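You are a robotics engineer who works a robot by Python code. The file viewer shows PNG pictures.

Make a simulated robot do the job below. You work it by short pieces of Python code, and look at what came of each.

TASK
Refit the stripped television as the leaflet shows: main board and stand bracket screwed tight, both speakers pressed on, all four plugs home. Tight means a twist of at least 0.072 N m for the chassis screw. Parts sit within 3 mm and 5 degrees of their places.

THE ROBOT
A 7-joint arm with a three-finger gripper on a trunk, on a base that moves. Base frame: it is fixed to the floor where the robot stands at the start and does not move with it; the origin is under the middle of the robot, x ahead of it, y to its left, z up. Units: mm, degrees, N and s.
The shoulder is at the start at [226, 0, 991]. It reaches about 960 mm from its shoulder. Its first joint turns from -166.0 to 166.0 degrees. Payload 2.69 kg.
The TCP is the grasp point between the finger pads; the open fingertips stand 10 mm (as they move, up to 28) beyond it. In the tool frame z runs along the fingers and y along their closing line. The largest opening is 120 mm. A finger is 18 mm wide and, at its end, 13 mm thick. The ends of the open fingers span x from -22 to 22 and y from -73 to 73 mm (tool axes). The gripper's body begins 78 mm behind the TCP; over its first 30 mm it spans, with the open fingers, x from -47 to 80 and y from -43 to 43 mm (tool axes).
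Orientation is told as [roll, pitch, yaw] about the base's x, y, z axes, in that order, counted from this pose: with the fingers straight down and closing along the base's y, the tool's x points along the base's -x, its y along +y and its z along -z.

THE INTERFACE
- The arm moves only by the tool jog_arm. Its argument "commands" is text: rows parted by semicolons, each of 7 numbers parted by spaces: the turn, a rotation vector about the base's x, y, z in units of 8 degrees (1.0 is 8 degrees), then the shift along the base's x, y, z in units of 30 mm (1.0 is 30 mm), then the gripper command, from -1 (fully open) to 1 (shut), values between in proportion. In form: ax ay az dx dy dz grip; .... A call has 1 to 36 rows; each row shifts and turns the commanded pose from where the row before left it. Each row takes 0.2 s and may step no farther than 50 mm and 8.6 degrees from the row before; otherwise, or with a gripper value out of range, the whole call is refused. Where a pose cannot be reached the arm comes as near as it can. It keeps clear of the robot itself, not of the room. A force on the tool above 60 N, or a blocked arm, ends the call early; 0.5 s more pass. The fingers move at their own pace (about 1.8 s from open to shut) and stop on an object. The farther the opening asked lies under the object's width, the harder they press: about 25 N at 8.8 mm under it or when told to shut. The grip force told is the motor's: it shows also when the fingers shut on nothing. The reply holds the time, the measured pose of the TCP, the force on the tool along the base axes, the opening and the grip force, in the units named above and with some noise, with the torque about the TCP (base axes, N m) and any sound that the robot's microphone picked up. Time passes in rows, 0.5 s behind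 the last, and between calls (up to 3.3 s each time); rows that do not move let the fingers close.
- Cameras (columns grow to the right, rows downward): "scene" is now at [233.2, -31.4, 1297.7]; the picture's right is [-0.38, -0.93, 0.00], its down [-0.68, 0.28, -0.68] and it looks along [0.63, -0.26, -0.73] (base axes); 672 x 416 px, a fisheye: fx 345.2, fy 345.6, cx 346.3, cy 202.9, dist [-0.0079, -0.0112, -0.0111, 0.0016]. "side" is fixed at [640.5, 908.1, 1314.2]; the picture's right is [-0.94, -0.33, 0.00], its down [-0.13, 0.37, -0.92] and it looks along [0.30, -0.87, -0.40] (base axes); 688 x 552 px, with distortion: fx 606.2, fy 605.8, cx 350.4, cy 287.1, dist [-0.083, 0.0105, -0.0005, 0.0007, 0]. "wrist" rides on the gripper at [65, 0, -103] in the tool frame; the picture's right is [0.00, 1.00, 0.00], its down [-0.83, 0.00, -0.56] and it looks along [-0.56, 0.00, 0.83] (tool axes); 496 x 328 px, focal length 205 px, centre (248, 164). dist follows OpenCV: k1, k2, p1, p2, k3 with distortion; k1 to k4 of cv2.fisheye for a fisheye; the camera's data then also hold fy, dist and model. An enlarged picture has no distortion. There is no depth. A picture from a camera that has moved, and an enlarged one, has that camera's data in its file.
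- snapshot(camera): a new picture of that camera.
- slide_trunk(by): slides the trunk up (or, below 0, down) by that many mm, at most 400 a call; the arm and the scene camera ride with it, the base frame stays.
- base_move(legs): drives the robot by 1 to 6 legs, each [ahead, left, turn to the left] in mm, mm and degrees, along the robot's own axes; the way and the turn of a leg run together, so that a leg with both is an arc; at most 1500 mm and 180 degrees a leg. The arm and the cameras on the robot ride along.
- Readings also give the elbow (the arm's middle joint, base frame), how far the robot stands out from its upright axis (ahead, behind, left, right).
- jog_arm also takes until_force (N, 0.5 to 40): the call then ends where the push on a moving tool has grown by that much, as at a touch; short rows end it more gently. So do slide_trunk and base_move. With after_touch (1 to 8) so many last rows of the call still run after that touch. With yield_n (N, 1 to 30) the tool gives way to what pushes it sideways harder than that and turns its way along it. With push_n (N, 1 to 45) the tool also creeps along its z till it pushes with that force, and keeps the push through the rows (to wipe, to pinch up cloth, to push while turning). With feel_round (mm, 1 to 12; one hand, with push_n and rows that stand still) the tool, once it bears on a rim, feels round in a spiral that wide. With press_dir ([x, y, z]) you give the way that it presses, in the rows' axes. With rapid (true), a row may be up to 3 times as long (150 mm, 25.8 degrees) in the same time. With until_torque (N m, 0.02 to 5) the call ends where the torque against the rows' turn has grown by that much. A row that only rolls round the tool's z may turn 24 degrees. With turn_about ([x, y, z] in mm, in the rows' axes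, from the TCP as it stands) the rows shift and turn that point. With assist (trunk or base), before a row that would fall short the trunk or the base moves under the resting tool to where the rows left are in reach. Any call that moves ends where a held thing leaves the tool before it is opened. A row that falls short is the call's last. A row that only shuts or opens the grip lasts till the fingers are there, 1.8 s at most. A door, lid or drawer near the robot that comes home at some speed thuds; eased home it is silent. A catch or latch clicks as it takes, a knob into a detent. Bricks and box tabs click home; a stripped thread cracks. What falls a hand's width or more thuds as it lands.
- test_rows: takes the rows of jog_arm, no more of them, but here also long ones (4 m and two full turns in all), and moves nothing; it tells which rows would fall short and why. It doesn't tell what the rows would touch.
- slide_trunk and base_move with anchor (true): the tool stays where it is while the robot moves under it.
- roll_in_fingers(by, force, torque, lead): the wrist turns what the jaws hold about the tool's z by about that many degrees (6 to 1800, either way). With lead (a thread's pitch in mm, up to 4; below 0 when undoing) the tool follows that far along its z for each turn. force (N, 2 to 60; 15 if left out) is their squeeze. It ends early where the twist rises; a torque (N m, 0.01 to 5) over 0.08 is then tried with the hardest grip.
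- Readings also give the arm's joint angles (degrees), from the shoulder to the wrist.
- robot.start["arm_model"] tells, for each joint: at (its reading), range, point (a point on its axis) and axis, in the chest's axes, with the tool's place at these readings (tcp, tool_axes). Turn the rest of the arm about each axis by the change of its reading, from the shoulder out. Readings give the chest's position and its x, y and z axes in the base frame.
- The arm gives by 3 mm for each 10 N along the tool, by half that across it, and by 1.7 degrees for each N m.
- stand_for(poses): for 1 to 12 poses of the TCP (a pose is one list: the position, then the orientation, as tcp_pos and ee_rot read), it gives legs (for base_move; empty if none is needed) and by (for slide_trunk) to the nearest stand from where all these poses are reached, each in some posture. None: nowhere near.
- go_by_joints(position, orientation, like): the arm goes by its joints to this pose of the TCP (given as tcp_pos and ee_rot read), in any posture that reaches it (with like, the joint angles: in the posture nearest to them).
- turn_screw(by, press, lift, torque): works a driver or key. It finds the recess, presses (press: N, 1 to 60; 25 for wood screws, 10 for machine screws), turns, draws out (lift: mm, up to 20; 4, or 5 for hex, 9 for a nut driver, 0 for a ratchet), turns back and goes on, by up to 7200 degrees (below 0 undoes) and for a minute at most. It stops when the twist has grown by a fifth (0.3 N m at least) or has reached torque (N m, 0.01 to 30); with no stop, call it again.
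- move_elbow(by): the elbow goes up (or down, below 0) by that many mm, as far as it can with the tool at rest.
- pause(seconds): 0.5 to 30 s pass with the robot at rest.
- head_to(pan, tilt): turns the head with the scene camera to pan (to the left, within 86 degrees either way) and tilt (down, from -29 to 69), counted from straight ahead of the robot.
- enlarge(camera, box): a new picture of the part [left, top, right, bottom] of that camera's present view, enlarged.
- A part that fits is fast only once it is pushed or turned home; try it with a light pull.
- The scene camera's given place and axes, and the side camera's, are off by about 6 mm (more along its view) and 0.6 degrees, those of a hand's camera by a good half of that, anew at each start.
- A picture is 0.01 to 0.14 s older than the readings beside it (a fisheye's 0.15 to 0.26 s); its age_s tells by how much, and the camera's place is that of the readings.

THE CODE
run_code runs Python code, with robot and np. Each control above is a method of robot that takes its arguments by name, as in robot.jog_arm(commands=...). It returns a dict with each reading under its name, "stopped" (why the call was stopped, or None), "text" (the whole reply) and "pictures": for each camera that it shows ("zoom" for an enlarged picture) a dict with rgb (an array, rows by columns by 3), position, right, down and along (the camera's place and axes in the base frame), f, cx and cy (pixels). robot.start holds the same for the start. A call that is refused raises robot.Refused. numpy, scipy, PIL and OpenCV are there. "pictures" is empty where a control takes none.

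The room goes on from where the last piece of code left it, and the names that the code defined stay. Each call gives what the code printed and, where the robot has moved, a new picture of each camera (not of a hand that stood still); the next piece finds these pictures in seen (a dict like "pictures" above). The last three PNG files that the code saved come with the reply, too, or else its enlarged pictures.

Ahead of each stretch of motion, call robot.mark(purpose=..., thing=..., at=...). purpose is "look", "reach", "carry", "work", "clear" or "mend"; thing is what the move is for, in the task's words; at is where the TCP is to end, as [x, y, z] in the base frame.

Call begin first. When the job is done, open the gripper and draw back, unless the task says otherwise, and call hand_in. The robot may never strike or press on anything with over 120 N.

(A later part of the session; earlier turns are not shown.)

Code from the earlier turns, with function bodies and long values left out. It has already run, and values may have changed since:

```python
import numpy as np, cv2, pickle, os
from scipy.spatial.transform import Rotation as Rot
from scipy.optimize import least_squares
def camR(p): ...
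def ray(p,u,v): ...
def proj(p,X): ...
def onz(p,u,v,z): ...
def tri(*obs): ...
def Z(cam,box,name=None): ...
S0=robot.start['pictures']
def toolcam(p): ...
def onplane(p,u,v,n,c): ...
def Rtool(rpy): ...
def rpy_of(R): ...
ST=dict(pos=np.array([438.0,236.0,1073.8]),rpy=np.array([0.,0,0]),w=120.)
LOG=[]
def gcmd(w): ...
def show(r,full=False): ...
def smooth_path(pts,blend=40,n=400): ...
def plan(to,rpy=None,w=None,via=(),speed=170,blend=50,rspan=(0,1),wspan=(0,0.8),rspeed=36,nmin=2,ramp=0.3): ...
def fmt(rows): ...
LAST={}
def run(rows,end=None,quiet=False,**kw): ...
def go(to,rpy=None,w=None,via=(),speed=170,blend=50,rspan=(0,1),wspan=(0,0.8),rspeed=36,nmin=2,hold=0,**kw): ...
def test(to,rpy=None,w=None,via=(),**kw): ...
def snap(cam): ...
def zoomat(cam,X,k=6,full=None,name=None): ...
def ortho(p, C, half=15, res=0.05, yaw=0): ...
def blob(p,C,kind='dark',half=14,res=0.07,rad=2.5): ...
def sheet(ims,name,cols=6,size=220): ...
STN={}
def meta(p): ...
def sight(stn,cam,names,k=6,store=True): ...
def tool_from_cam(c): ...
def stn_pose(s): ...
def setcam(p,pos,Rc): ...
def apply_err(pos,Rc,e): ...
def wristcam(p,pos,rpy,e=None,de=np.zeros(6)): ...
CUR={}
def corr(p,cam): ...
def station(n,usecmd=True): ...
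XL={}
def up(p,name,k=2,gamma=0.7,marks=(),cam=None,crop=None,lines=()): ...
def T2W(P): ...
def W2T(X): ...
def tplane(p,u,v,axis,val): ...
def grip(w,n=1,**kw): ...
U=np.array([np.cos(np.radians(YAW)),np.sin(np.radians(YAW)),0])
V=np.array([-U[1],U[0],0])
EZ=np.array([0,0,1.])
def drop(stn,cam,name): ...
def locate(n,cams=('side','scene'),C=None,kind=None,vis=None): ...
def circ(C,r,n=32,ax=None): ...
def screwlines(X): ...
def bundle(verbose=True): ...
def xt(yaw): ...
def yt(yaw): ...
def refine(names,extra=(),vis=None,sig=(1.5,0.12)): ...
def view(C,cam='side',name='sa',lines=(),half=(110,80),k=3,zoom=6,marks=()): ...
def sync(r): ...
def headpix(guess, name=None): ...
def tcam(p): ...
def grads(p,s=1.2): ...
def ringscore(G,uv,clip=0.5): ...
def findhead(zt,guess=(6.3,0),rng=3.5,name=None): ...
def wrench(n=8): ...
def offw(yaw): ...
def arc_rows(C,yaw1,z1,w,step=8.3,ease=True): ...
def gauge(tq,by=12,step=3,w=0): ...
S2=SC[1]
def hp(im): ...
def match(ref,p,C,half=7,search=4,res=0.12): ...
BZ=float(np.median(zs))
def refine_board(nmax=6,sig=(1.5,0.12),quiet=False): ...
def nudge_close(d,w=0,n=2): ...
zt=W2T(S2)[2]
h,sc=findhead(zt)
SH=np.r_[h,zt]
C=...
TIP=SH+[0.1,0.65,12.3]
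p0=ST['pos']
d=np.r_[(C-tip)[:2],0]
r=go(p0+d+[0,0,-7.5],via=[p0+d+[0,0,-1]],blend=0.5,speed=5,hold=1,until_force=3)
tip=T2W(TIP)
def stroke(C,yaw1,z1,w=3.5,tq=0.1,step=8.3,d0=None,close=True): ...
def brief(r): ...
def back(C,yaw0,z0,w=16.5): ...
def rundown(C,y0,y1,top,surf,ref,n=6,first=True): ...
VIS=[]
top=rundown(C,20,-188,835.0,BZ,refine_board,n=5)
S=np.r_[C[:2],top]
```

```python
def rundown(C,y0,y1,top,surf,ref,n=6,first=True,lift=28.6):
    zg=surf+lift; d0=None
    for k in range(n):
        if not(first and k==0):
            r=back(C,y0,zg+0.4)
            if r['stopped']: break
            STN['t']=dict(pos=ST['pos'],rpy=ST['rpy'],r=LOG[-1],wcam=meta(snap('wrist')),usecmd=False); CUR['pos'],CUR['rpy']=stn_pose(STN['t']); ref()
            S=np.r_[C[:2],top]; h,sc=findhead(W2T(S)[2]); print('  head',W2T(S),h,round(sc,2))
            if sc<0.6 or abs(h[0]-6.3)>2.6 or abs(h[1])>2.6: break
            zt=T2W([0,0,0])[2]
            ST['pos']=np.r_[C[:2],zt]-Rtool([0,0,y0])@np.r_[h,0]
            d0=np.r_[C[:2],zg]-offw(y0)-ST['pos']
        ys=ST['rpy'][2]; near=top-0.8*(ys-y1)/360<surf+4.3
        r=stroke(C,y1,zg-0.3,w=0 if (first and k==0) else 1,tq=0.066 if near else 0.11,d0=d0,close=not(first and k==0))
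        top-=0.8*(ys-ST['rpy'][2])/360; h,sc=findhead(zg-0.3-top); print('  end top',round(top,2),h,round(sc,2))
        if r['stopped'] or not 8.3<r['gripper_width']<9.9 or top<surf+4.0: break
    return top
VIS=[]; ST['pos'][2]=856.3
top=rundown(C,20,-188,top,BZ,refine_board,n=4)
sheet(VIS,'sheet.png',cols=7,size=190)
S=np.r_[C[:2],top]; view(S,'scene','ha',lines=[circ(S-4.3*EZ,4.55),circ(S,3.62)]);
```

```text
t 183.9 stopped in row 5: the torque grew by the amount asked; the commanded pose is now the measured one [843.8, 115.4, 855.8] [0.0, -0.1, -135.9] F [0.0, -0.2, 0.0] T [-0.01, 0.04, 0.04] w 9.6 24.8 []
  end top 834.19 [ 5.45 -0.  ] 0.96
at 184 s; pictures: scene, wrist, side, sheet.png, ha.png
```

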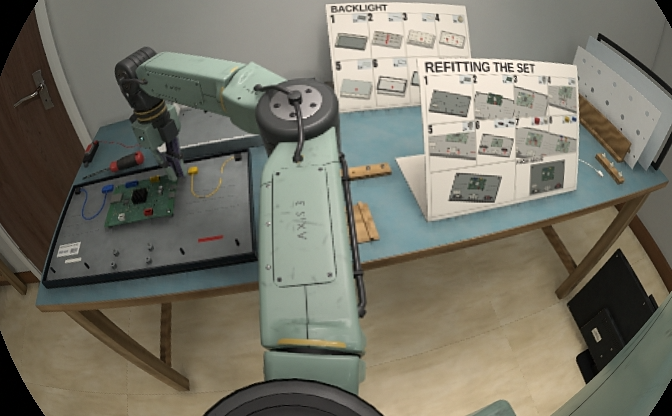

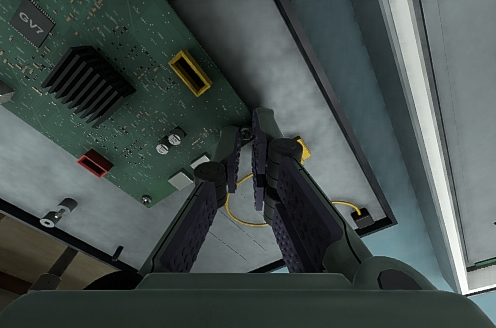

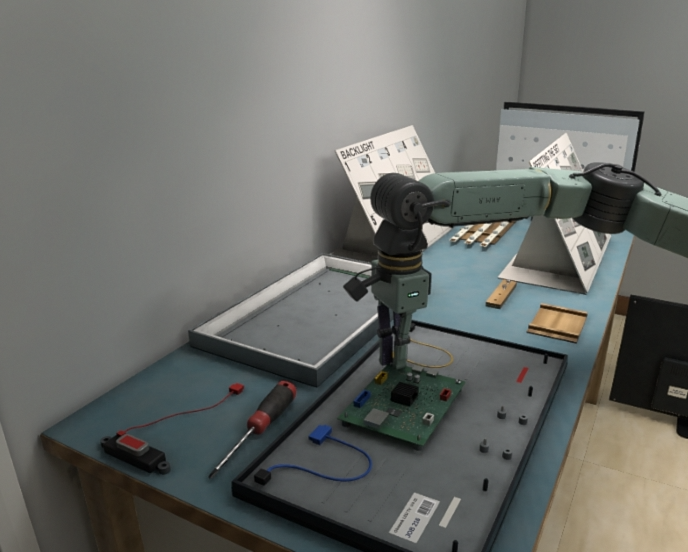

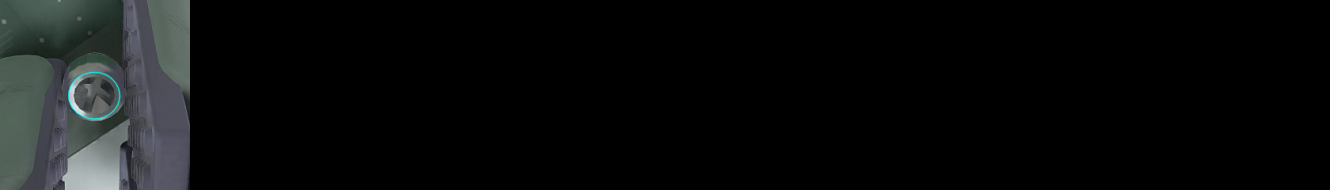

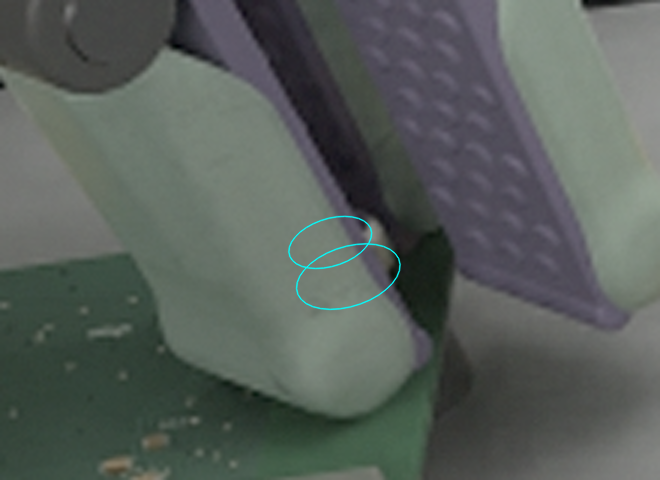

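```python
def rundown(C,y0,y1,top,surf,ref,n=6,first=True,lift=28.9):
    d0=None
    for k in range(n):
        zg=max(top+23.8,surf+lift)
        if not(first and k==0):
            r=back(C,y0,zg+0.2)
            if r['stopped']: break
            STN['t']=dict(pos=ST['pos'],rpy=ST['rpy'],r=LOG[-1],wcam=meta(snap('wrist')),usecmd=False); CUR['pos'],CUR['rpy']=stn_pose(STN['t']); ref()
            S=np.r_[C[:2],top]; h,sc=findhead(W2T(S)[2]); print('  head',W2T(S),h,round(sc,2))
            if sc<0.6 or abs(h[0]-6.3)>2.6 or abs(h[1])>2.6: break
            zt=T2W([0,0,0])[2]
            ST['pos']=np.r_[C[:2],zt]-Rtool([0,0,y0])@np.r_[h,0]
            d0=np.r_[C[:2],zg]-offw(y0)-ST['pos']
            ST['pos']=ST['pos']+0.35*d0; d0=0.65*d0
        else: zg=ST['pos'][2]
        ys=ST['rpy'][2]; near=top-0.8*(ys-y1)/360<surf+4.3
        r=stroke(C,y1,zg-0.4,w=0 if (first and k==0) else 1,tq=0.066 if near else 0.11,d0=d0,close=not(first and k==0))
        top-=0.8*(ys-ST['rpy'][2])/360; h,sc=findhead(zg-0.4-top); print('  end top',round(top,2),h,round(sc,2))
        if r['stopped'] or not 8.3<r['gripper_width']<9.9 or top<surf+4.0: break
    return top
VIS=[]; ST['pos'][2]=856.1
top=rundown(C,20,-188,top,BZ,refine_board,n=4,first=False)
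sheet(VIS,'sheet.png',cols=8,size=165)
S=np.r_[C[:2],top]; view(S,'scene','ha',lines=[circ(S-4.3*EZ,4.55),circ(S,3.62)]);
```

```text
t 186.8 None [854.5, 121.3, 858.3] [0.3, 0.2, 20.3] F [0.4, 1.0, 0.5] T [0.01, -0.01, 0.0] w 16.8 0.1 []
refined 7 pos [855.26 120.48 857.39] de [ 0.49 -0.82 -0.67 -0.08 -0.   -0.24] rms 0.24
  head [ 6.67  1.1  23.23] [6.55 0.55] 0.98
t 193.2 None [840.7, 120.2, 857.1] [0.0, 0.1, 171.9] F [2.1, 0.7, -0.1] T [0.02, 0.01, 0.04] w 9.1 25.5 []
  end top 833.73 [ 6.35 -0.  ] 1.04
t 196.4 None [853.6, 122.1, 859.5] [0.1, -0.3, 20.4] F [-0.7, 0.1, -0.4] T [-0.01, -0.04, 0.01] w 15.8 0.1 []
refined 6 pos [854.58 121.15 858.39] de [ 0.96 -0.5  -0.06 -0.13  0.04 -0.32] rms 0.21
  head [ 6.43  0.32 24.64] [ 6.1  -0.35] 0.97
t 202.8 None [842.0, 119.6, 857.1] [0.3, 0.2, 171.9] F [2.9, -0.1, 0.2] T [-0.02, -0.04, -0.02] w 8.8 24.7 []
  end top 833.27 [ 6.5 -0. ] 1.04
t 206.1 None [854.5, 120.9, 859.4] [0.2, 0.0, 20.3] F [0.3, 0.3, 0.0] T [0.0, 0.01, 0.02] w 16.9 0.1 []
refined 6 pos [854.56 120.62 859.87] de [ 0.5  -0.21  0.94 -0.12  0.01 -0.3 ] rms 0.21
  head [ 6.09  0.75 26.62] [5.85 0.05] 0.95
t 212.1 None [842.0, 121.0, 856.8] [-0.2, 0.2, 171.8] F [1.4, -1.2, 2.8] T [-0.08, -0.12, -0.02] w 8.7 24.7 []
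  end top 832.8 [ 6.3  -0.05] 1.01
t 215.3 None [854.0, 122.1, 857.1] [0.0, -0.3, 20.3] F [0.0, -0.2, 0.1] T [-0.01, 0.0, 0.02] w 16.8 0.1 []
refined 6 pos [854.85 121.6  859.01] de [ 0.51 -0.83  1.06 -0.11  0.05 -0.29] rms 0.21
  head [ 6.84  0.03 26.18] [ 6.6  -0.65] 0.98
t 221.3 None [841.6, 120.6, 857.2] [0.2, -0.3, 171.8] F [-3.2, -1.1, 0.5] T [-0.01, 0.08, -0.04] w 9.0 25.0 []
  end top 832.34 [ 6.65 -0.  ] 1.04
at 221 s; pictures: scene, wrist, side, sheet.png, ha.png
```

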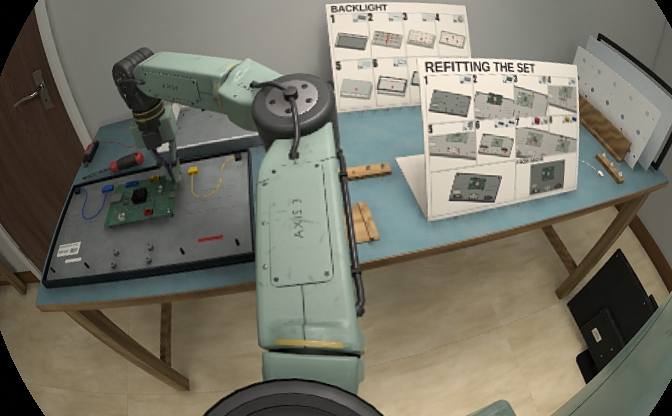

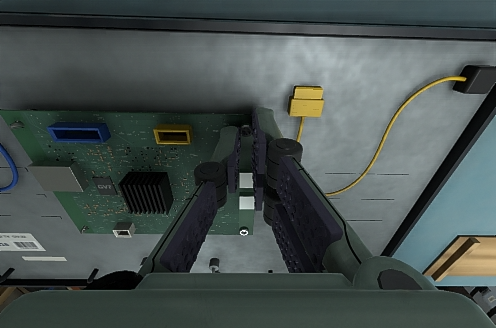

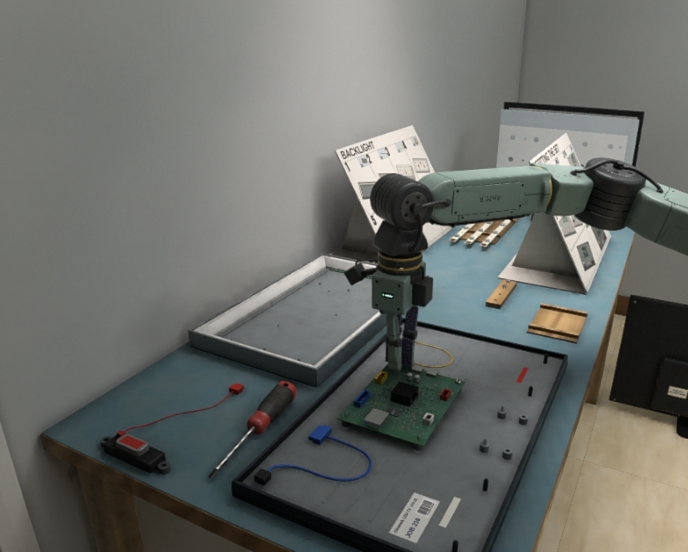

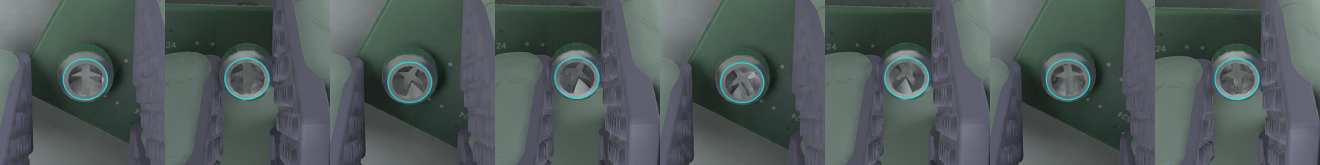

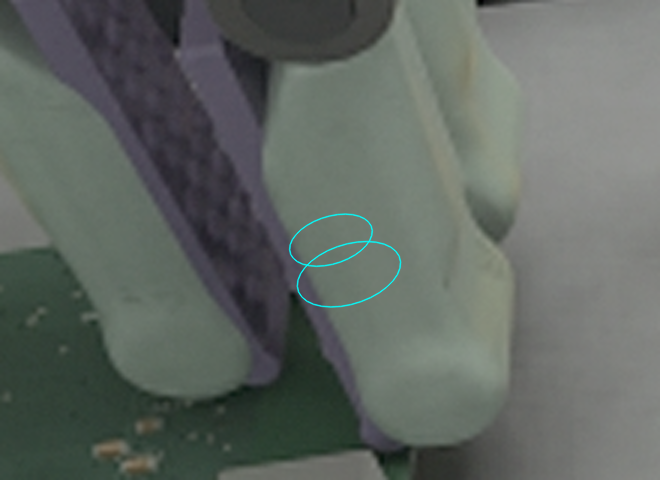

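```python
def headz(C,cam,z0,name=None,rng=1.5):
    p=corr(zoomat(cam,np.r_[C[:2],z0],6,corr(snap(cam),cam)),cam); G=grads(p,0.8)
    o,d=ray(p,*proj(p,np.r_[C[:2],z0])); lat=np.cross(d,EZ); lat/=np.linalg.norm(lat)
    def sc(z,l):
        X=np.r_[C[:2],z]+l*lat
        return ringscore(G,proj(p,circ(X,2.72,48)[:-1]))+ringscore(G,proj(p,circ(X,3.62,48)[:-1]))
    b=max((sc(z,l),z,l) for z in z0+np.arange(-rng,rng+.01,0.1) for l in np.arange(-.6,.61,.15))
    X=np.r_[C[:2],b[1]]+b[2]*lat
    if name: view(X,cam,name,lines=[circ(X-4.3*EZ,4.55),circ(X,3.62)],half=(60,45),k=5)
    return round(b[1],2),round(b[2],2),round(b[0],2)
VIS=[]
r=back(C,20,857.6)
station('t',False); refine_board()
print('B1 head',headz(C,'scene',833,'ha')); print('B2 head',headz(XL['B2'],'scene',833,'hb'),headz(XL['B2'],'side',833))
S=np.r_[C[:2],833]; h,sc=findhead(W2T(S)[2]); print('  head',W2T(S),h,round(sc,2))
```

```text
t 224.7 None [853.8, 122.1, 856.7] [0.1, 0.1, 20.0] F [0.5, 0.3, 0.1] T [0.01, 0.03, 0.01] w 17.1 0.1 []
t cmd [854.43 121.42 857.6 ] [ 0.  0. 20.] read [853.8, 122.1, 856.7] [0.1, 0.1, 20.0] cam [854.21 122.4  855.42] [ 0.01  0.07 20.38]
refined 6 pos [853.97 121.21 857.42] de [-0.04 -1.04  1.36 -0.1   0.02 -0.3 ] rms 0.21
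B1 head (np.float64(833.4), np.float64(0.0), np.float64(0.85))
B2 head (np.float64(832.6), np.float64(0.3), np.float64(0.79)) (np.float64(832.4), np.float64(0.0), np.float64(0.68))
  head [ 5.73  0.04 24.43] [ 5.75 -0.6 ] 0.98
at 225 s; pictures: scene, wrist, side, ha.png, hb.png
```

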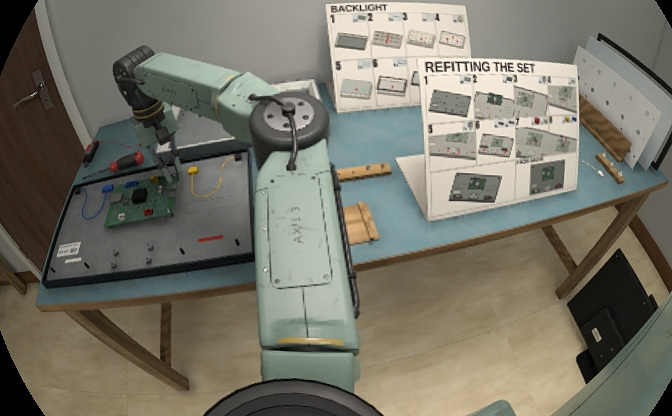

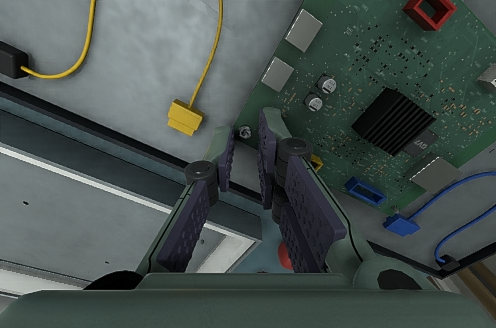

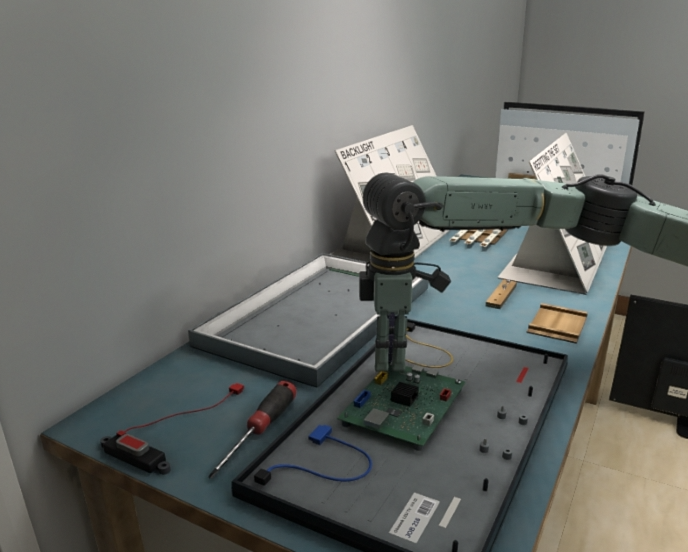

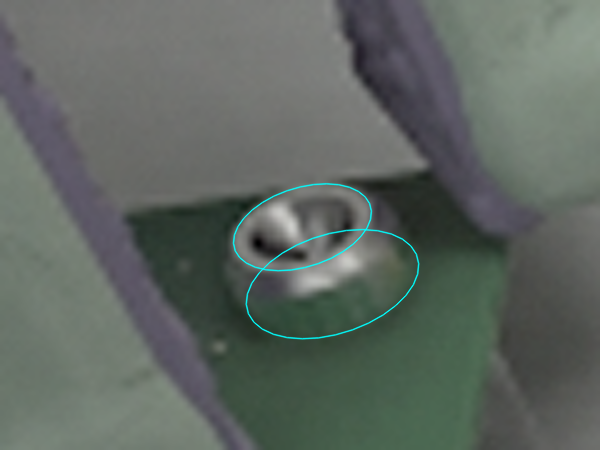

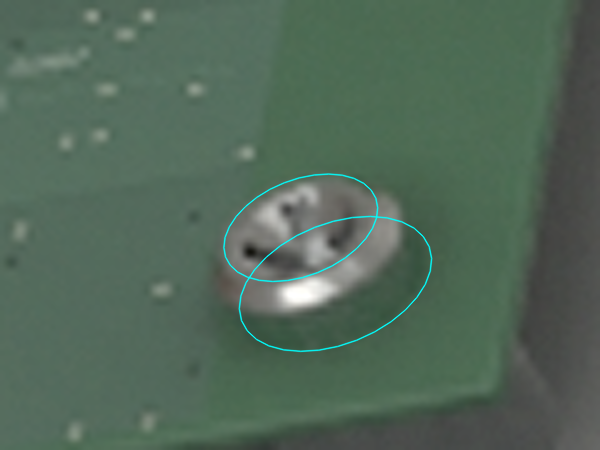

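```python
VIS=VIS[-1:]
ST['pos']=np.r_[C[:2],857.1]-Rtool([0,0,20])@np.r_[h,0]; d0=np.r_[C[:2],857.2]-offw(20)-ST['pos']; ST['pos']=ST['pos']+0.35*d0
r=stroke(C,-188,856.8,w=1,tq=0.08,d0=0.65*d0); print(findhead(24))
if not r['stopped']:
    top=rundown(C,20,-188,832.95,BZ,refine_board,n=1,first=False,lift=28.7)
sheet(VIS,'sheet.png',cols=4,size=300)
```

```text
t 231.1 None [842.3, 120.2, 857.1] [0.1, 0.2, 172.2] F [2.6, 2.3, -0.1] T [-0.01, -0.05, 0.02] w 8.7 24.9 []
(array([ 5.8, -0. ]), np.float64(0.997809485083495))
t 234.3 None [853.0, 122.6, 858.6] [0.3, 0.1, 20.3] F [0.6, -0.7, -0.1] T [0.0, 0.0, 0.04] w 17.0 0.0 []
refined 6 pos [853.89 121.86 858.72] de [ 0.95 -0.79  0.23 -0.11  0.03 -0.21] rms 0.21
  head [ 5.87 -0.67 25.79] [ 6.1 -1.4] 0.92
t 235.6 stopped in row 5: the held thing left the tool; the commanded pose is now the measured one [853.9, 118.7, 858.3] [0.4, 0.1, -0.2] F [-1.0, 0.6, 1.8] T [0.03, 0.02, -0.01] w 0.0 18.7 []
  end top 832.91 [ 7.75 -3.6 ] 0.26
at 236 s; pictures: scene, wrist, side, sheet.png
```

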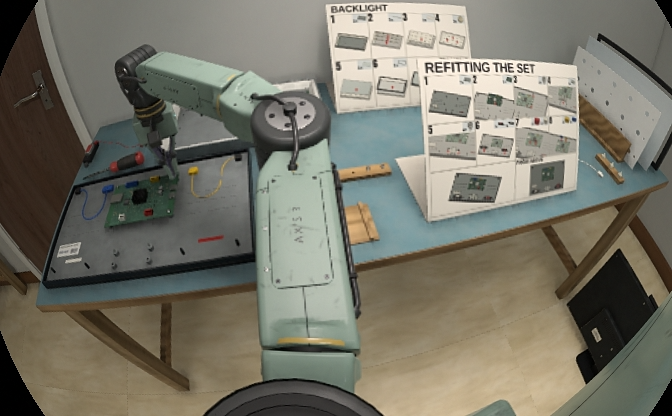

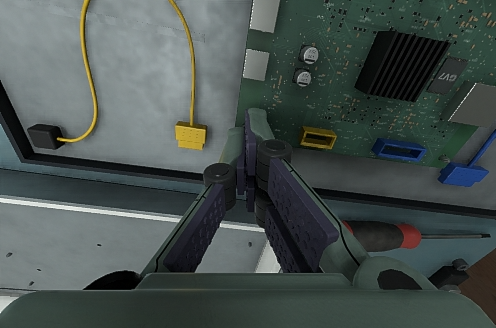

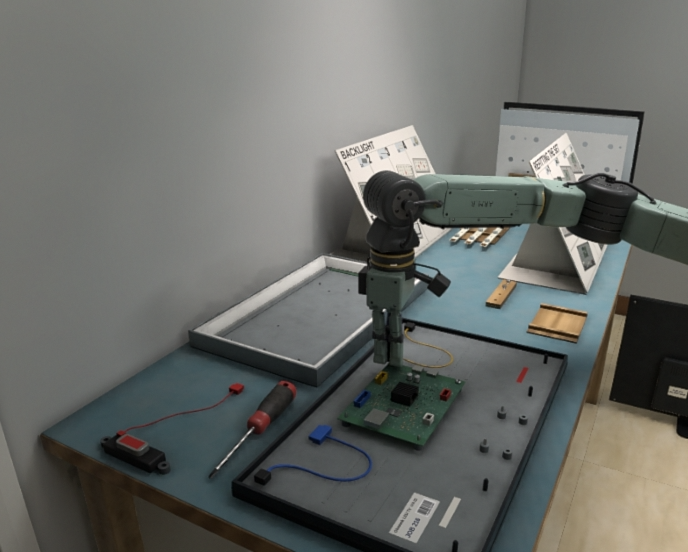

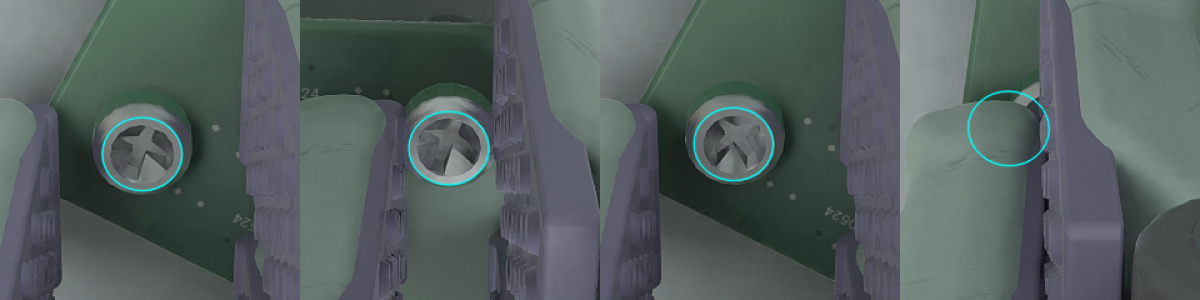

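```python
robot.mark(purpose='mend',thing='chassis screw',at=[842,120,856.5])
VIS=[]; ST['rpy']=np.array([0.3,0.1,-0.2]); ST['pos']=np.array([854.4,118.4,858.5])
r=run([np.r_[np.zeros(6),gcmd(16.5)]],dict(w=16.5),quiet=True)
r=go(np.r_[C[:2],856.7]-offw(-0.2),[0,0,-0.2],speed=8,hold=1)
station('t',False); refine_board(); zt=headz(C,'scene',833)[0]; print('B1 head',zt)
S=np.r_[C[:2],zt]; h,sc=findhead(W2T(S)[2]); print('  head',W2T(S),h,round(sc,2))
z=T2W([0,0,0])[2]
if abs(h[0]-6.3)<2 and abs(h[1])<2 and z<857.6:
    robot.mark(purpose='work',thing='chassis screw',at=[842,120,856.5])
    ST['pos']=np.r_[C[:2],z]-Rtool([0,0,-0.2])@np.r_[h,0]; d0=np.r_[C[:2],856.7]-offw(-0.2)-ST['pos']
    r=stroke(C,-188,856.5,w=1,tq=0.07,d0=d0); print(findhead(24))
sheet(VIS,'sheet.png',cols=4,size=300)
```

```text
t 236.8 stop: None | pos [855.1, 119.2, 856.6] rot [0.4, 0.1, -0.2] F [0.2, -0.1, 0.7] T [0.05, -0.02, 0.0] w 16.9 g 0.5
   joint angles: [21.9, 98.4, -86.7, 64.2, -83.5, 96.4, -136.9] | elbow: [569.6, -98.5, 1046.9] | joints allow a turn about the tool's z of: [310.0, -30.0] | robot x, y, heading: [1.2, -1.3, -0.0] | chest position: [126.4, -0.5, 993.0]
t cmd [854.81 119.24 856.7 ] [ 0.   0.  -0.2] read [855.1, 119.2, 856.6] [0.4, 0.1, -0.2] cam [855.53 118.82 856.13] [0.42 0.15 0.05]
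refined 4 pos [855.82 118.84 856.26] de [ 0.51 -0.16 -0.11  0.06 -0.02 -0.03] rms 0.08
B1 head 833.1
  head [ 7.27  0.21 23.18] [7.25 0.4 ] 1.07
t 239.4 stopped in row 9: the torque grew by the amount asked; the commanded pose is now the measured one [850.9, 114.1, 856.4] [0.4, 0.0, -53.6] F [1.2, 0.0, 0.8] T [-0.01, -0.04, -0.04] w 8.9 24.9 []
(array([ 6.6, -0. ]), np.float64(1.0894371737108044))
at 239 s; pictures: scene, wrist, side, sheet.png
```

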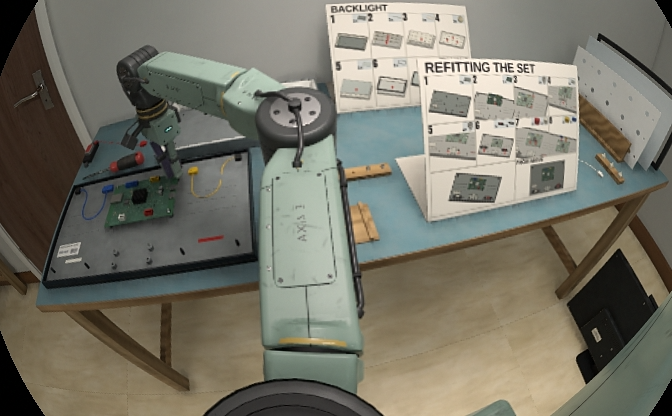

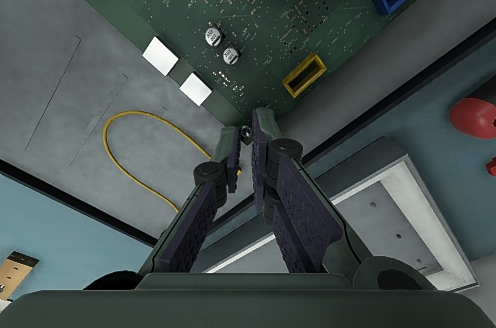

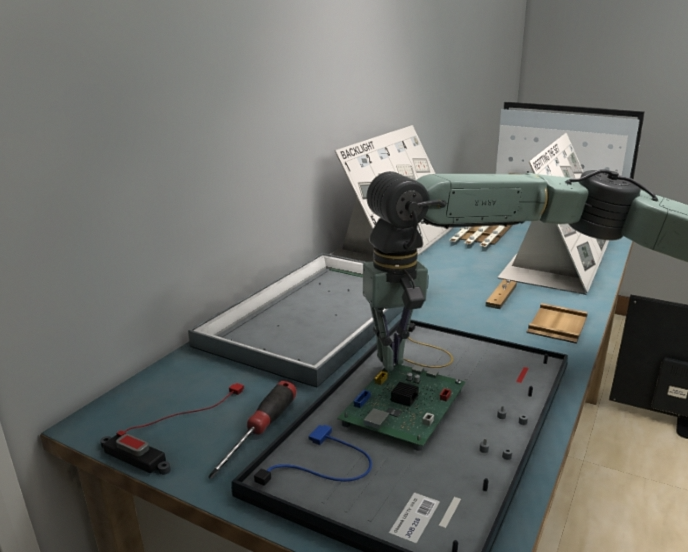

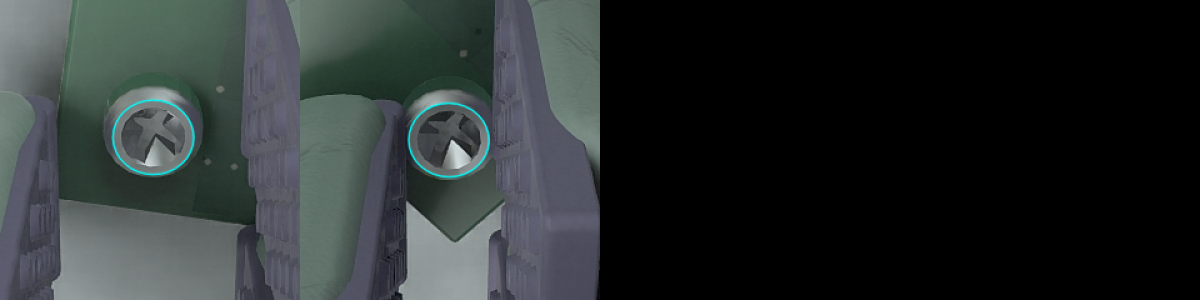

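```python
VIS=VIS[-1:]
r=stroke(C,-128,856.9,w=1,tq=0.12,close=False); print(findhead(24))
sheet(VIS,'sheet.png',cols=4,size=300)
```

```text
t 242.4 None [844.3, 116.8, 856.8] [0.6, 0.0, -127.9] F [-0.1, 0.0, 0.5] T [0.0, -0.03, 0.08] w 9.2 25.1 []
(array([6.6, 0.1]), np.float64(1.2049466405798186))
at 242 s; pictures: scene, wrist, side, sheet.png
```

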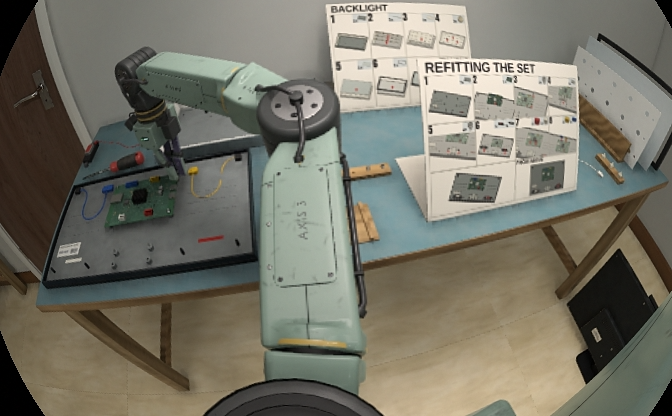

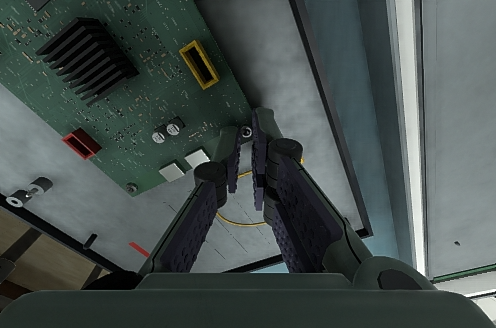

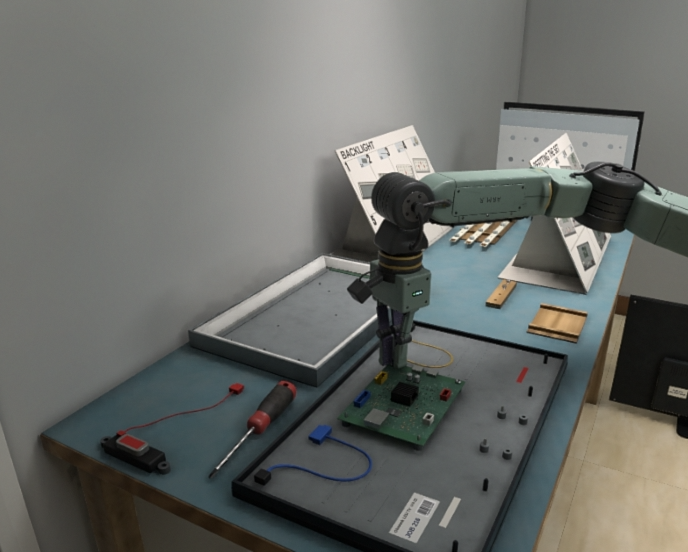

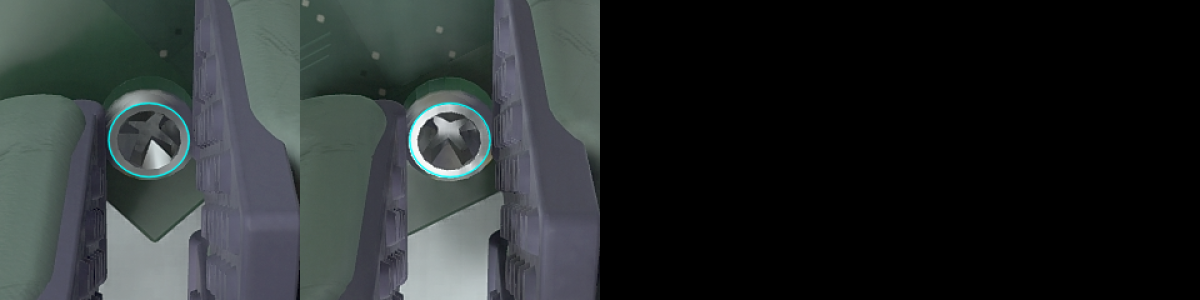

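```python
sa=up(Z('side',[195,370,315,490]),'sa',1.5,cam='side')
ha=up(Z('scene',[76,140,150,190]),'ha',1.5,cam='scene')
```

```text
at 242 s; pictures: sa.png, ha.png
```

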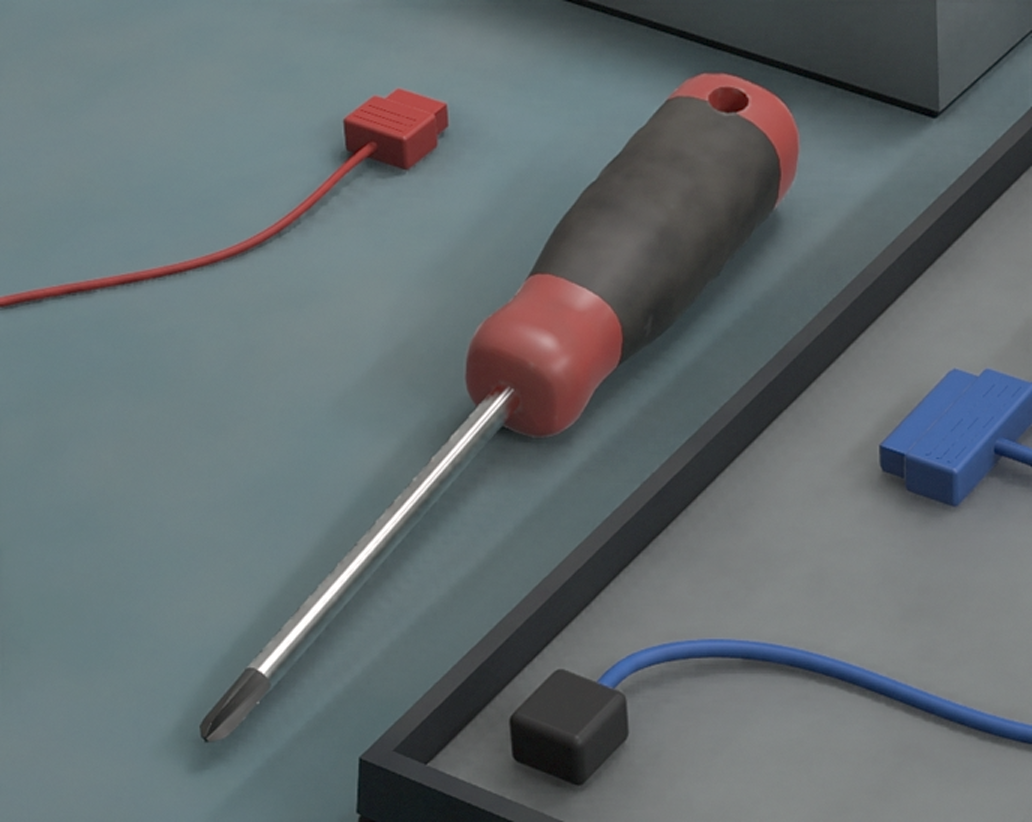

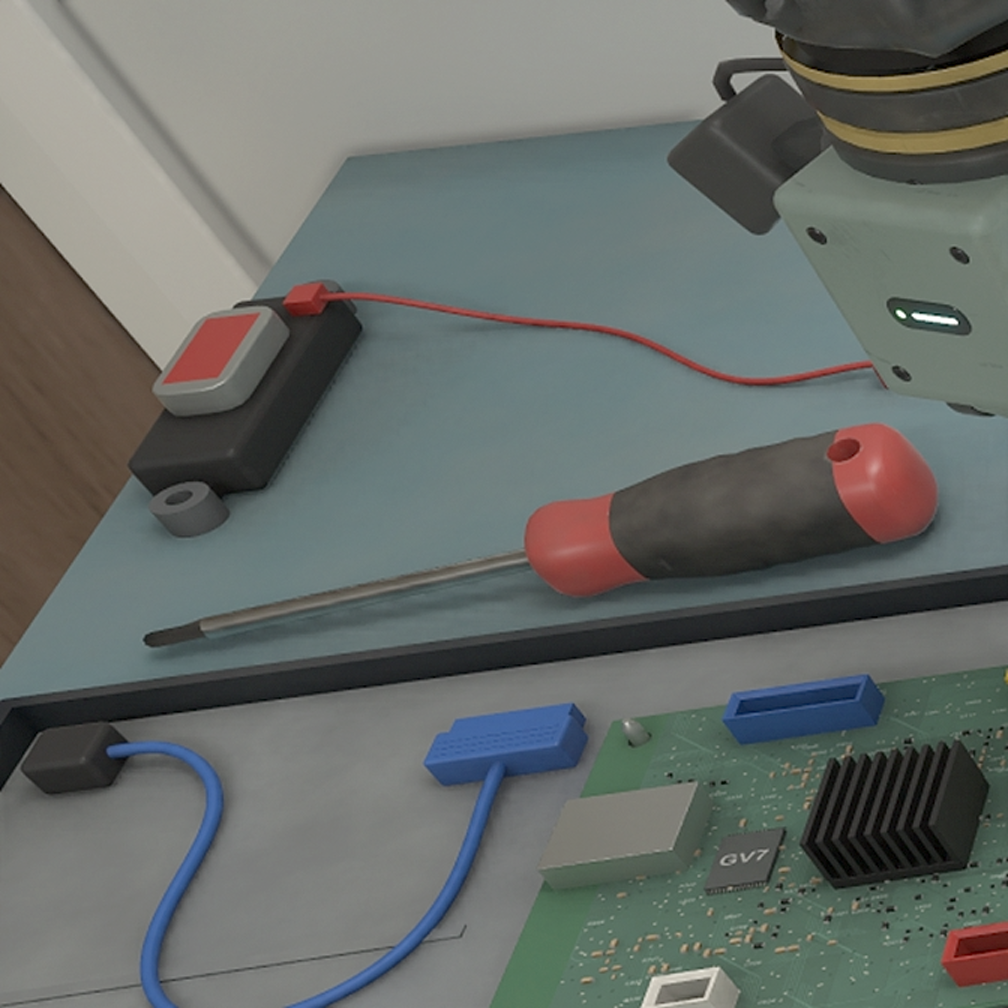

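```python
P={}
for nm,a,b in [('tip',(205,739),(143,640)),('tipbase',(260,678),(203,630)),('root',(505,397),(527,558)),('hole',(729,100),(843,451)),('rimcorner',(359,756),(3,701))]:
    P[nm],e=tri((sa,*a),(ha,*b)); print(nm,P[nm],e)
def plane_of(p,a,b):
    o,d1=ray(p,*a); _,d2=ray(p,*b); n=np.cross(d1,d2); n/=np.linalg.norm(n); return n,n@o
n1,c1=plane_of(sa,(260,678),(495,408)); n2,c2=plane_of(ha,(203,630),(520,559.5))
ax=np.cross(n1,n2); ax/=np.linalg.norm(ax); ax*=np.sign(ax[1]); print('axis',ax.tolist(),np.degrees(np.arctan2(ax[1],ax[0])),np.degrees(np.arcsin(ax[2])))
DT=np.linalg.solve(np.array([n1,n2,ax]),[c1,c2,ax@P['tip']]); DAX=ax; print(DT)
for nm,uv in [('handle start',(527,556)),('black start',(612,535)),('black end',(845,495)),('end',(938,478))]:
    o,d=ray(ha,*uv); t=np.linalg.lstsq(np.c_[d,ax],DT-o,rcond=None)[0]; print(nm,t[1],DT-t[1]*ax)
print('frame corner',onz(sa,936,116,800))
sd=corr(S0['side'],'side'); sc_=corr(seen['scene'],'scene')
print('frame top corner',tri((sd,318,371),(corr(S0['scene'],'scene'),155,153)))
AM=robot.start['arm_model']; Q0=np.array(AM['at']); AX=np.array(AM['axis']); AX/=np.linalg.norm(AX,axis=1)[:,None]; PT=np.array(AM['point']); RNG=np.array(AM['range'])
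def fk(q):
    R=np.eye(3); t=np.zeros(3); pts=[]
    for i in range(7):
        pts.append(R@PT[i]+t); Ri=cv2.Rodrigues(AX[i]*np.radians(q[i]-Q0[i]))[0]
        t=R@(PT[i]-Ri@PT[i])+t; R=R@Ri
    return R@np.array(AM['tcp'])+t,R@np.array(AM['tool_axes']).T,np.array(pts)
def ik(pos,Rt,q0,chest,head=0,wn=0.05):
    Rb=Rot.from_euler('z',head,degrees=True).as_matrix(); pl=Rb.T@(np.array(pos)-chest); Rl=Rb.T@Rt
    def res(q):
        p,R,_=fk(q); return np.r_[p-pl,Rot.from_matrix(R@Rl.T).as_rotvec(degrees=True)*4,(q-q0)*wn]
    s=least_squares(res,np.clip(q0,RNG[:,0]+.1,RNG[:,1]-.1),bounds=(RNG[:,0],RNG[:,1]))
    pts=fk(s.x)[2]@Rb.T+chest
    return s.x,np.linalg.norm(s.fun[:6]),pts[3],pts[5]
def Rz(a): return Rot.from_euler('z',a,degrees=True).as_matrix()
def Rax(ax,a): return Rot.from_rotvec(np.array(ax,float)/np.linalg.norm(ax)*a,degrees=True).as_matrix()
def Rty(yaw,tilt): return Rtool([0,0,yaw])@Rax([0,1,0],tilt)   # tilt>0: fingers lean toward the camera side
q=np.array(LOG[-1]['joint angles']); print(q,fk(q)[0]+LOG[-1]['chest position'],LOG[-1]['tcp_pos'])
ch=np.array([255,0,991.])
for yaw in [-180,-230,-272]: q,e,el,wr=ik([988,245,950],Rty(yaw,-20),q,ch)
q,e,el,wr=ik([988,245,836],Rty(-272,-20),q,ch); print('pick',q,e,el,wr,Rty(-272,-20)[:,2])
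qp=q
for hd in [90,60,30,0,-30]:
    R1=Rty(-272,-20); R2=Rty(hd+180,70)
    print(hd,R2[:,2],R2[:,0],R2@R1.T@[0,1,0],np.linalg.norm(Rot.from_matrix(R2@R1.T).as_rotvec(degrees=True)))
    q=qp; worst=0
    for f in np.linspace(0,1,13):
        R=Rot.from_rotvec(Rot.from_matrix(R2@R1.T).as_rotvec()*f).as_matrix()@R1
        pos=np.array([988,245,950])*(1-f)+f*(np.array([849,119,1010])-22*R2[:,2])
        q,e,el,wr=ik(pos,R,q,ch); worst=max(worst,e)
    print('   ',q,worst.round(1),el,wr)
```

```text
tip [999.61 417.52 805.31] [0.33, 0.33]
tipbase [997.04 401.85 806.77] [0.25, 0.25]
root [989.75 318.04 812.7 ] [0.4, 0.4]
hole [981.18 227.72 830.71] [0.01, 0.01]
rimcorner [958.73 430.11 823.07] [0.24, 0.24]
axis [0.07854550061023746, 0.9948803235856947, -0.06359045585550233] 85.48587892138022 -3.6459247579705227
[999.22 417.52 804.88]
handle start 99.21207773915616 [991.43 318.82 811.19]
black start 121.99751572533489 [989.64 296.15 812.64]
black end 183.7539908030617 [984.79 234.71 816.57]
end 209.02628935424605 [982.8  209.57 818.17]
frame corner [954.52 174.91 800.  ]
frame top corner (array([954.11, 172.08, 830.84]), [2.77, 2.77])
[ 24.1 101.8 -91.3  68.5 -79.   93.   -7.5] [844.36 114.16 856.93] [844.3, 116.8, 856.8]
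pick [-13.69  95.68 -93.44   2.   -67.21  97.56 108.53] 46.4377625146928 [ 694.91  119.07 1024.51] [1049.23  182.11 1061.59] [ 0.01  0.34 -0.94]
90 [ 0.    0.94 -0.34] [0.   0.34 0.94] [ 0.03 -0.   -1.  ] 178.58582233904787
    [ 61.42  86.38 -71.08  99.29 145.11 -64.93 123.87] 163.3 [ 556.52 -300.17  979.64] [ 848.79 -122.83 1098.02]
60 [ 0.47  0.81 -0.34] [0.17 0.3  0.94] [ 0.03 -0.02 -1.  ] 160.30055268194974
    [ 11.96 104.49 -95.14   2.   -19.09 115.   -69.15] 233.0 [ 704.04  -38.02 1078.01] [1040.88 -132.4  1170.28]
30 [ 0.81  0.47 -0.34] [0.3  0.17 0.94] [ 0.02 -0.03 -1.  ] 139.9034008432614
    [  5.22 114.82 -84.7    2.   -55.   107.43 -37.08] 298.6 [ 682.25    5.35 1145.02] [1007.46  -47.04 1294.62]
0 [ 0.94 -0.   -0.34] [ 0.34 -0.    0.94] [-0.   -0.03 -1.  ] 121.16134060310313
    [ -28.19  116.87 -120.74    2.    -92.83  107.45   33.58] 303.4 [ 630.88  182.3  1137.63] [ 919.33  314.8  1311.21]
-30 [ 0.81 -0.47 -0.34] [ 0.3  -0.17  0.94] [-0.02 -0.03 -1.  ] 105.38265329685444
    [ -37.32  105.86 -147.      2.    -96.49  115.     68.76] 236.3 [ 625.17  230.14 1060.89] [ 904.74  427.75 1177.88]
at 242 s; pictures: none, as the robot has not moved
```

```python
def ik(pos,Rt,q0,chest,head=0,it=60):
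    Rb=Rz(head); pl=Rb.T@(np.array(pos)-chest); Rl=Rb.T@Rt; q=np.array(q0,float); mid=RNG.mean(1); half=(RNG[:,1]-RNG[:,0])/2
    for k in range(it):
        R=np.eye(3); t=np.zeros(3); pts=[]; axs=[]
        for i in range(7):
            pts.append(R@PT[i]+t); axs.append(R@AX[i]); Ri=cv2.Rodrigues(AX[i]*np.radians(q[i]-Q0[i]))[0]
            t=R@(PT[i]-Ri@PT[i])+t; R=R@Ri
        p=R@np.array(AM['tcp'])+t; Rr=R@np.array(AM['tool_axes']).T; pts=np.array(pts); axs=np.array(axs)
        e=np.r_[pl-p,cv2.Rodrigues(Rl@Rr.T)[0].ravel()*250]
        if np.linalg.norm(e)<0.3: break
        J=np.r_[np.cross(axs,p-pts).T,axs.T*250]
        W=np.diag(np.clip(1-((q-mid)/half)**6,0.02,1))
        dq=np.degrees(W@J.T@np.linalg.solve(J@W@J.T+100*np.eye(6),e)); dq*=min(1,8/np.abs(dq).max())
        q=np.clip(q+dq,RNG[:,0]+[0,0,0,6,0,0,0],RNG[:,1])
    pts=pts@Rb.T+chest
    return q,np.linalg.norm(e),pts[3],pts[5]
ch=np.array([255,0,991.]); YD=-360+85.5
R1=Rty(YD,-20); GP=DT-152*DAX; print(GP)
qp,e,el,wr=ik(GP-21*R1[:,2],R1,[15,110,-95,55,-70,85,135],ch); print('pick',qp,e,el,wr)
for hd in [90,60,30,0,-30]:
    R2=Rty(hd+180,66.4)
    print(hd,R2@R1.T@DAX,np.linalg.norm(Rot.from_matrix(R2@R1.T).as_rotvec(degrees=True)))
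    q=qp; worst=0
    for f in np.linspace(0,1,25):
        R=Rot.from_rotvec(Rot.from_matrix(R2@R1.T).as_rotvec()*f).as_matrix()@R1
        pos=np.array([960,245,930])*(1-f)+f*(np.array([849,119,990])-21*R2[:,2])
        q,e,el,wr=ik(pos,R,q,ch); worst=max(worst,e)
    print('  B1 ',q,round(worst,1),el,wr)
    q,e,el,wr=ik(np.array([744,136,985])-21*R2[:,2],R2,q,ch); print('  B2 ',q,round(e,1),el,wr)
```

```text
[987.28 266.3  814.55]
pick [ 15.06  99.51 -94.84  61.94 -66.46  74.81 139.32] 0.01904053301588986 [ 707.47  -58.42 1047.49] [ 980.43  178.9  1055.49]
90 [-0.  0. -1.] 176.72003638232044
  B1  [  47.55  124.   -137.96  118.86   67.97   59.54  172.  ] 217.9 [ 583.77 -215.07 1170.58] [761.09 -79.16 886.03]
  B2  [  80.92  124.   -105.94  135.23   63.9    47.01  172.  ] 218.8 [ 436.51 -294.71 1184.26] [ 677.46 -105.62  991.72]
60 [ 0.  0. -1.] 161.48386862186294
  B1  [ 72.05  84.82 -70.29 124.27 -73.01  43.37 -10.35] 0.3 [ 497.43 -331.85  970.29] [ 731.43  -84.49 1092.55]
  B2  [ 82.87  86.25 -68.45 142.89 -76.86  39.49   2.2 ] 0.0 [ 432.27 -353.21  980.32] [ 626.53  -67.48 1087.64]
30 [ 0.  0. -1.] 140.3171150542828
  B1  [  76.36  114.48  -77.1   140.84 -129.39   35.35   75.42] 0.3 [ 464.9  -307.14 1147.3 ] [ 645.5     1.56 1092.64]
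  B2  [  86.5   113.54  -63.66  147.   -124.95   42.09   81.81] 112.7 [ 406.27 -321.26 1149.14] [ 589.92  -10.26 1128.04]
0 [ 0.  0. -1.] 120.68365021671102
  B1  [  54.85  123.37  -78.63  141.74 -129.06   78.14  106.03] 0.3 [ 554.15 -222.81 1194.8 ] [ 614.04  119.05 1092.64]
  B2  [  50.41  123.66  -67.56  147.   -118.18   93.81  115.17] 59.6 [ 566.32 -204.42 1201.72] [ 546.66  146.71 1116.76]
-30 [ 0. -0. -1.] 103.87669496696618
  B1  [  28.43  124.    -89.29  126.3  -115.94  110.22  122.44] 0.3 [ 634.04 -110.97 1192.65] [ 645.56  236.52 1092.6 ]
  B2  [  22.14  124.    -84.24  137.26 -100.73  115.    138.1 ] 46.8 [ 642.86  -79.21 1195.22] [ 545.43  250.74 1083.25]
at 242 s; pictures: none, as the robot has not moved
```

```python
def planR(to,R1,w=None,via=(),viaR=(),speed=170,blend=50,rspan=(0,1),wspan=(0,0.8),rspeed=38,nmin=2,ramp=0.3):
    from scipy.spatial.transform import Slerp
    to=np.array(to,float); w=ST['w'] if w is None else w
    P,s=smooth_path([ST['pos'],*via,to],blend); L=s[-1]
    Rs=Rot.from_matrix([Rtool(ST['rpy']),*viaR,R1]); ang=np.r_[0,np.cumsum((Rs[1:]*Rs[:-1].inv()).magnitude()+1e-6)]; sl=Slerp(ang/ang[-1],Rs)
    tt=np.linspace(0,1,501); vel=np.minimum(1,np.minimum(tt,1-tt)/ramp); vel=np.sin(vel*np.pi/2)**1.5+1e-3
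    prof=np.r_[0,np.cumsum((vel[1:]+vel[:-1])/2)]; prof/=prof[-1]
    sub=lambda f,sp: np.clip((f-sp[0])/(sp[1]-sp[0]),0,1)
    for n in range(nmin,300):
        f=np.interp(np.arange(n+1)/n,tt,prof)
        X=np.c_[[np.interp(f*L,s,P[:,k]) for k in range(3)]].T if L>0 else np.tile(to,(n+1,1))
        Rr=sl(sub(f,rspan)); dr=(Rr[1:]*Rr[:-1].inv()).as_rotvec(degrees=True); dx=np.diff(X,axis=0)
        if np.linalg.norm(dx,axis=1).max()<=min(speed*0.2,49) and np.linalg.norm(dr,axis=1).max()<=min(rspeed*0.2,8.45): break
    W=ST['w']+sub(f,wspan)*(w-ST['w']); LAST['traj']=(X,Rr.as_matrix())
    return [np.r_[dr[i]/8,dx[i]/30,gcmd(W[i+1])] for i in range(n)],dict(pos=to,rpy=rpy_of(R1),w=w)
def goR(to,R1=None,w=None,hold=0,pre=(),dry=False,jog={},**kw):
    rows,end=planR(to,Rtool(ST['rpy']) if R1 is None else R1,w,**kw)
    rows=list(pre)+rows+[np.r_[np.zeros(6),gcmd(end['w'])]]*hold
    if dry: print(len(rows),robot.test_rows(commands=fmt(rows[:36]))['text']); return
    return run(rows,end,**jog)
def resync(r): ST['pos']=np.array(r['tcp_pos'],float); ST['rpy']=np.array(r['ee_rot'],float)
GP=DT-165*DAX; RG=Rty(YD,-20); TG=GP-22*RG[:,2]; HV=TG-60*RG[:,2]; print(TG,HV)
ST['rpy']=np.array([0.5,0,-128.]); ST['pos']=np.array([844.6,115,856.8])
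robot.mark(purpose='clear',thing='chassis screw',at=[845,115,900])
r=grip(17,1,quiet=True)
robot.mark(purpose='reach',thing='screwdriver',at=TG.tolist())
r=goR(HV-[80,100,0],RG,48,via=[[845,115,897]],viaR=[Rty(-200,-8)],blend=25,rspan=(0.12,1),wspan=(0.15,0.8),rspeed=42,ramp=0.2)
if not r['stopped']:
    r=robot.base_move(legs=[[80,100,0]]); show(r); resync(r)
    station('d0',False); print(meta(snap('scene')))
```

```text
[985.67 245.86 836.05] [984.06 225.41 892.43]
t 248.3 stop: None | pos [902.8, 126.1, 892.1] rot [-0.1, -19.7, 85.6] F [-0.1, 0.3, 0.5] T [0.0, -0.03, 0.02] w 48.6 g 0.1
   joint angles: [21.4, 102.8, -93.3, 49.8, -61.7, 84.9, 123.2] | elbow: [565.2, -93.1, 1070.7] | joints allow a turn about the tool's z of: [50.0, -290.0] | robot x, y, heading: [1.2, -1.3, -0.0] | chest position: [126.4, -0.4, 993.0]
t 250.0 stop: None | pos [982.7, 220.8, 893.3] rot [-0.1, -19.7, 85.4] F [0.1, 0.1, -0.4] T [0.0, 0.01, -0.02] w 48.6 g 0.0
   joint angles: [21.3, 102.8, -93.3, 49.6, -61.7, 84.9, 123.1] | elbow: [641.6, -1.4, 1068.7] | robot x, y, heading: [77.7, 95.7, -0.0] | chest position: [204.2, 96.3, 993.4]
d0 cmd [982.7 220.8 893.3] [ -0.1 -19.7  85.4] read [982.7, 220.8, 893.3] [-0.1, -19.7, 85.4] cam [982.3  219.69 893.18] [ -0.23 -19.6   85.75]
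{'position': array([ 311.8,   65.2, 1299.5]), 'right': array([-0.38, -0.92,  0.  ]), 'down': array([-0.68,  0.28, -0.68]), 'along': array([ 0.63, -0.26, -0.73]), 'f': 345.2, 'cx': 346.3, 'cy': 202.9, 'fy': 345.6, 'dist': array([-0.01, -0.01, -0.01,  0.  ]), 'model': 'fisheye', 'age_s': 0.212}
at 250 s; pictures: scene, wrist, side
```

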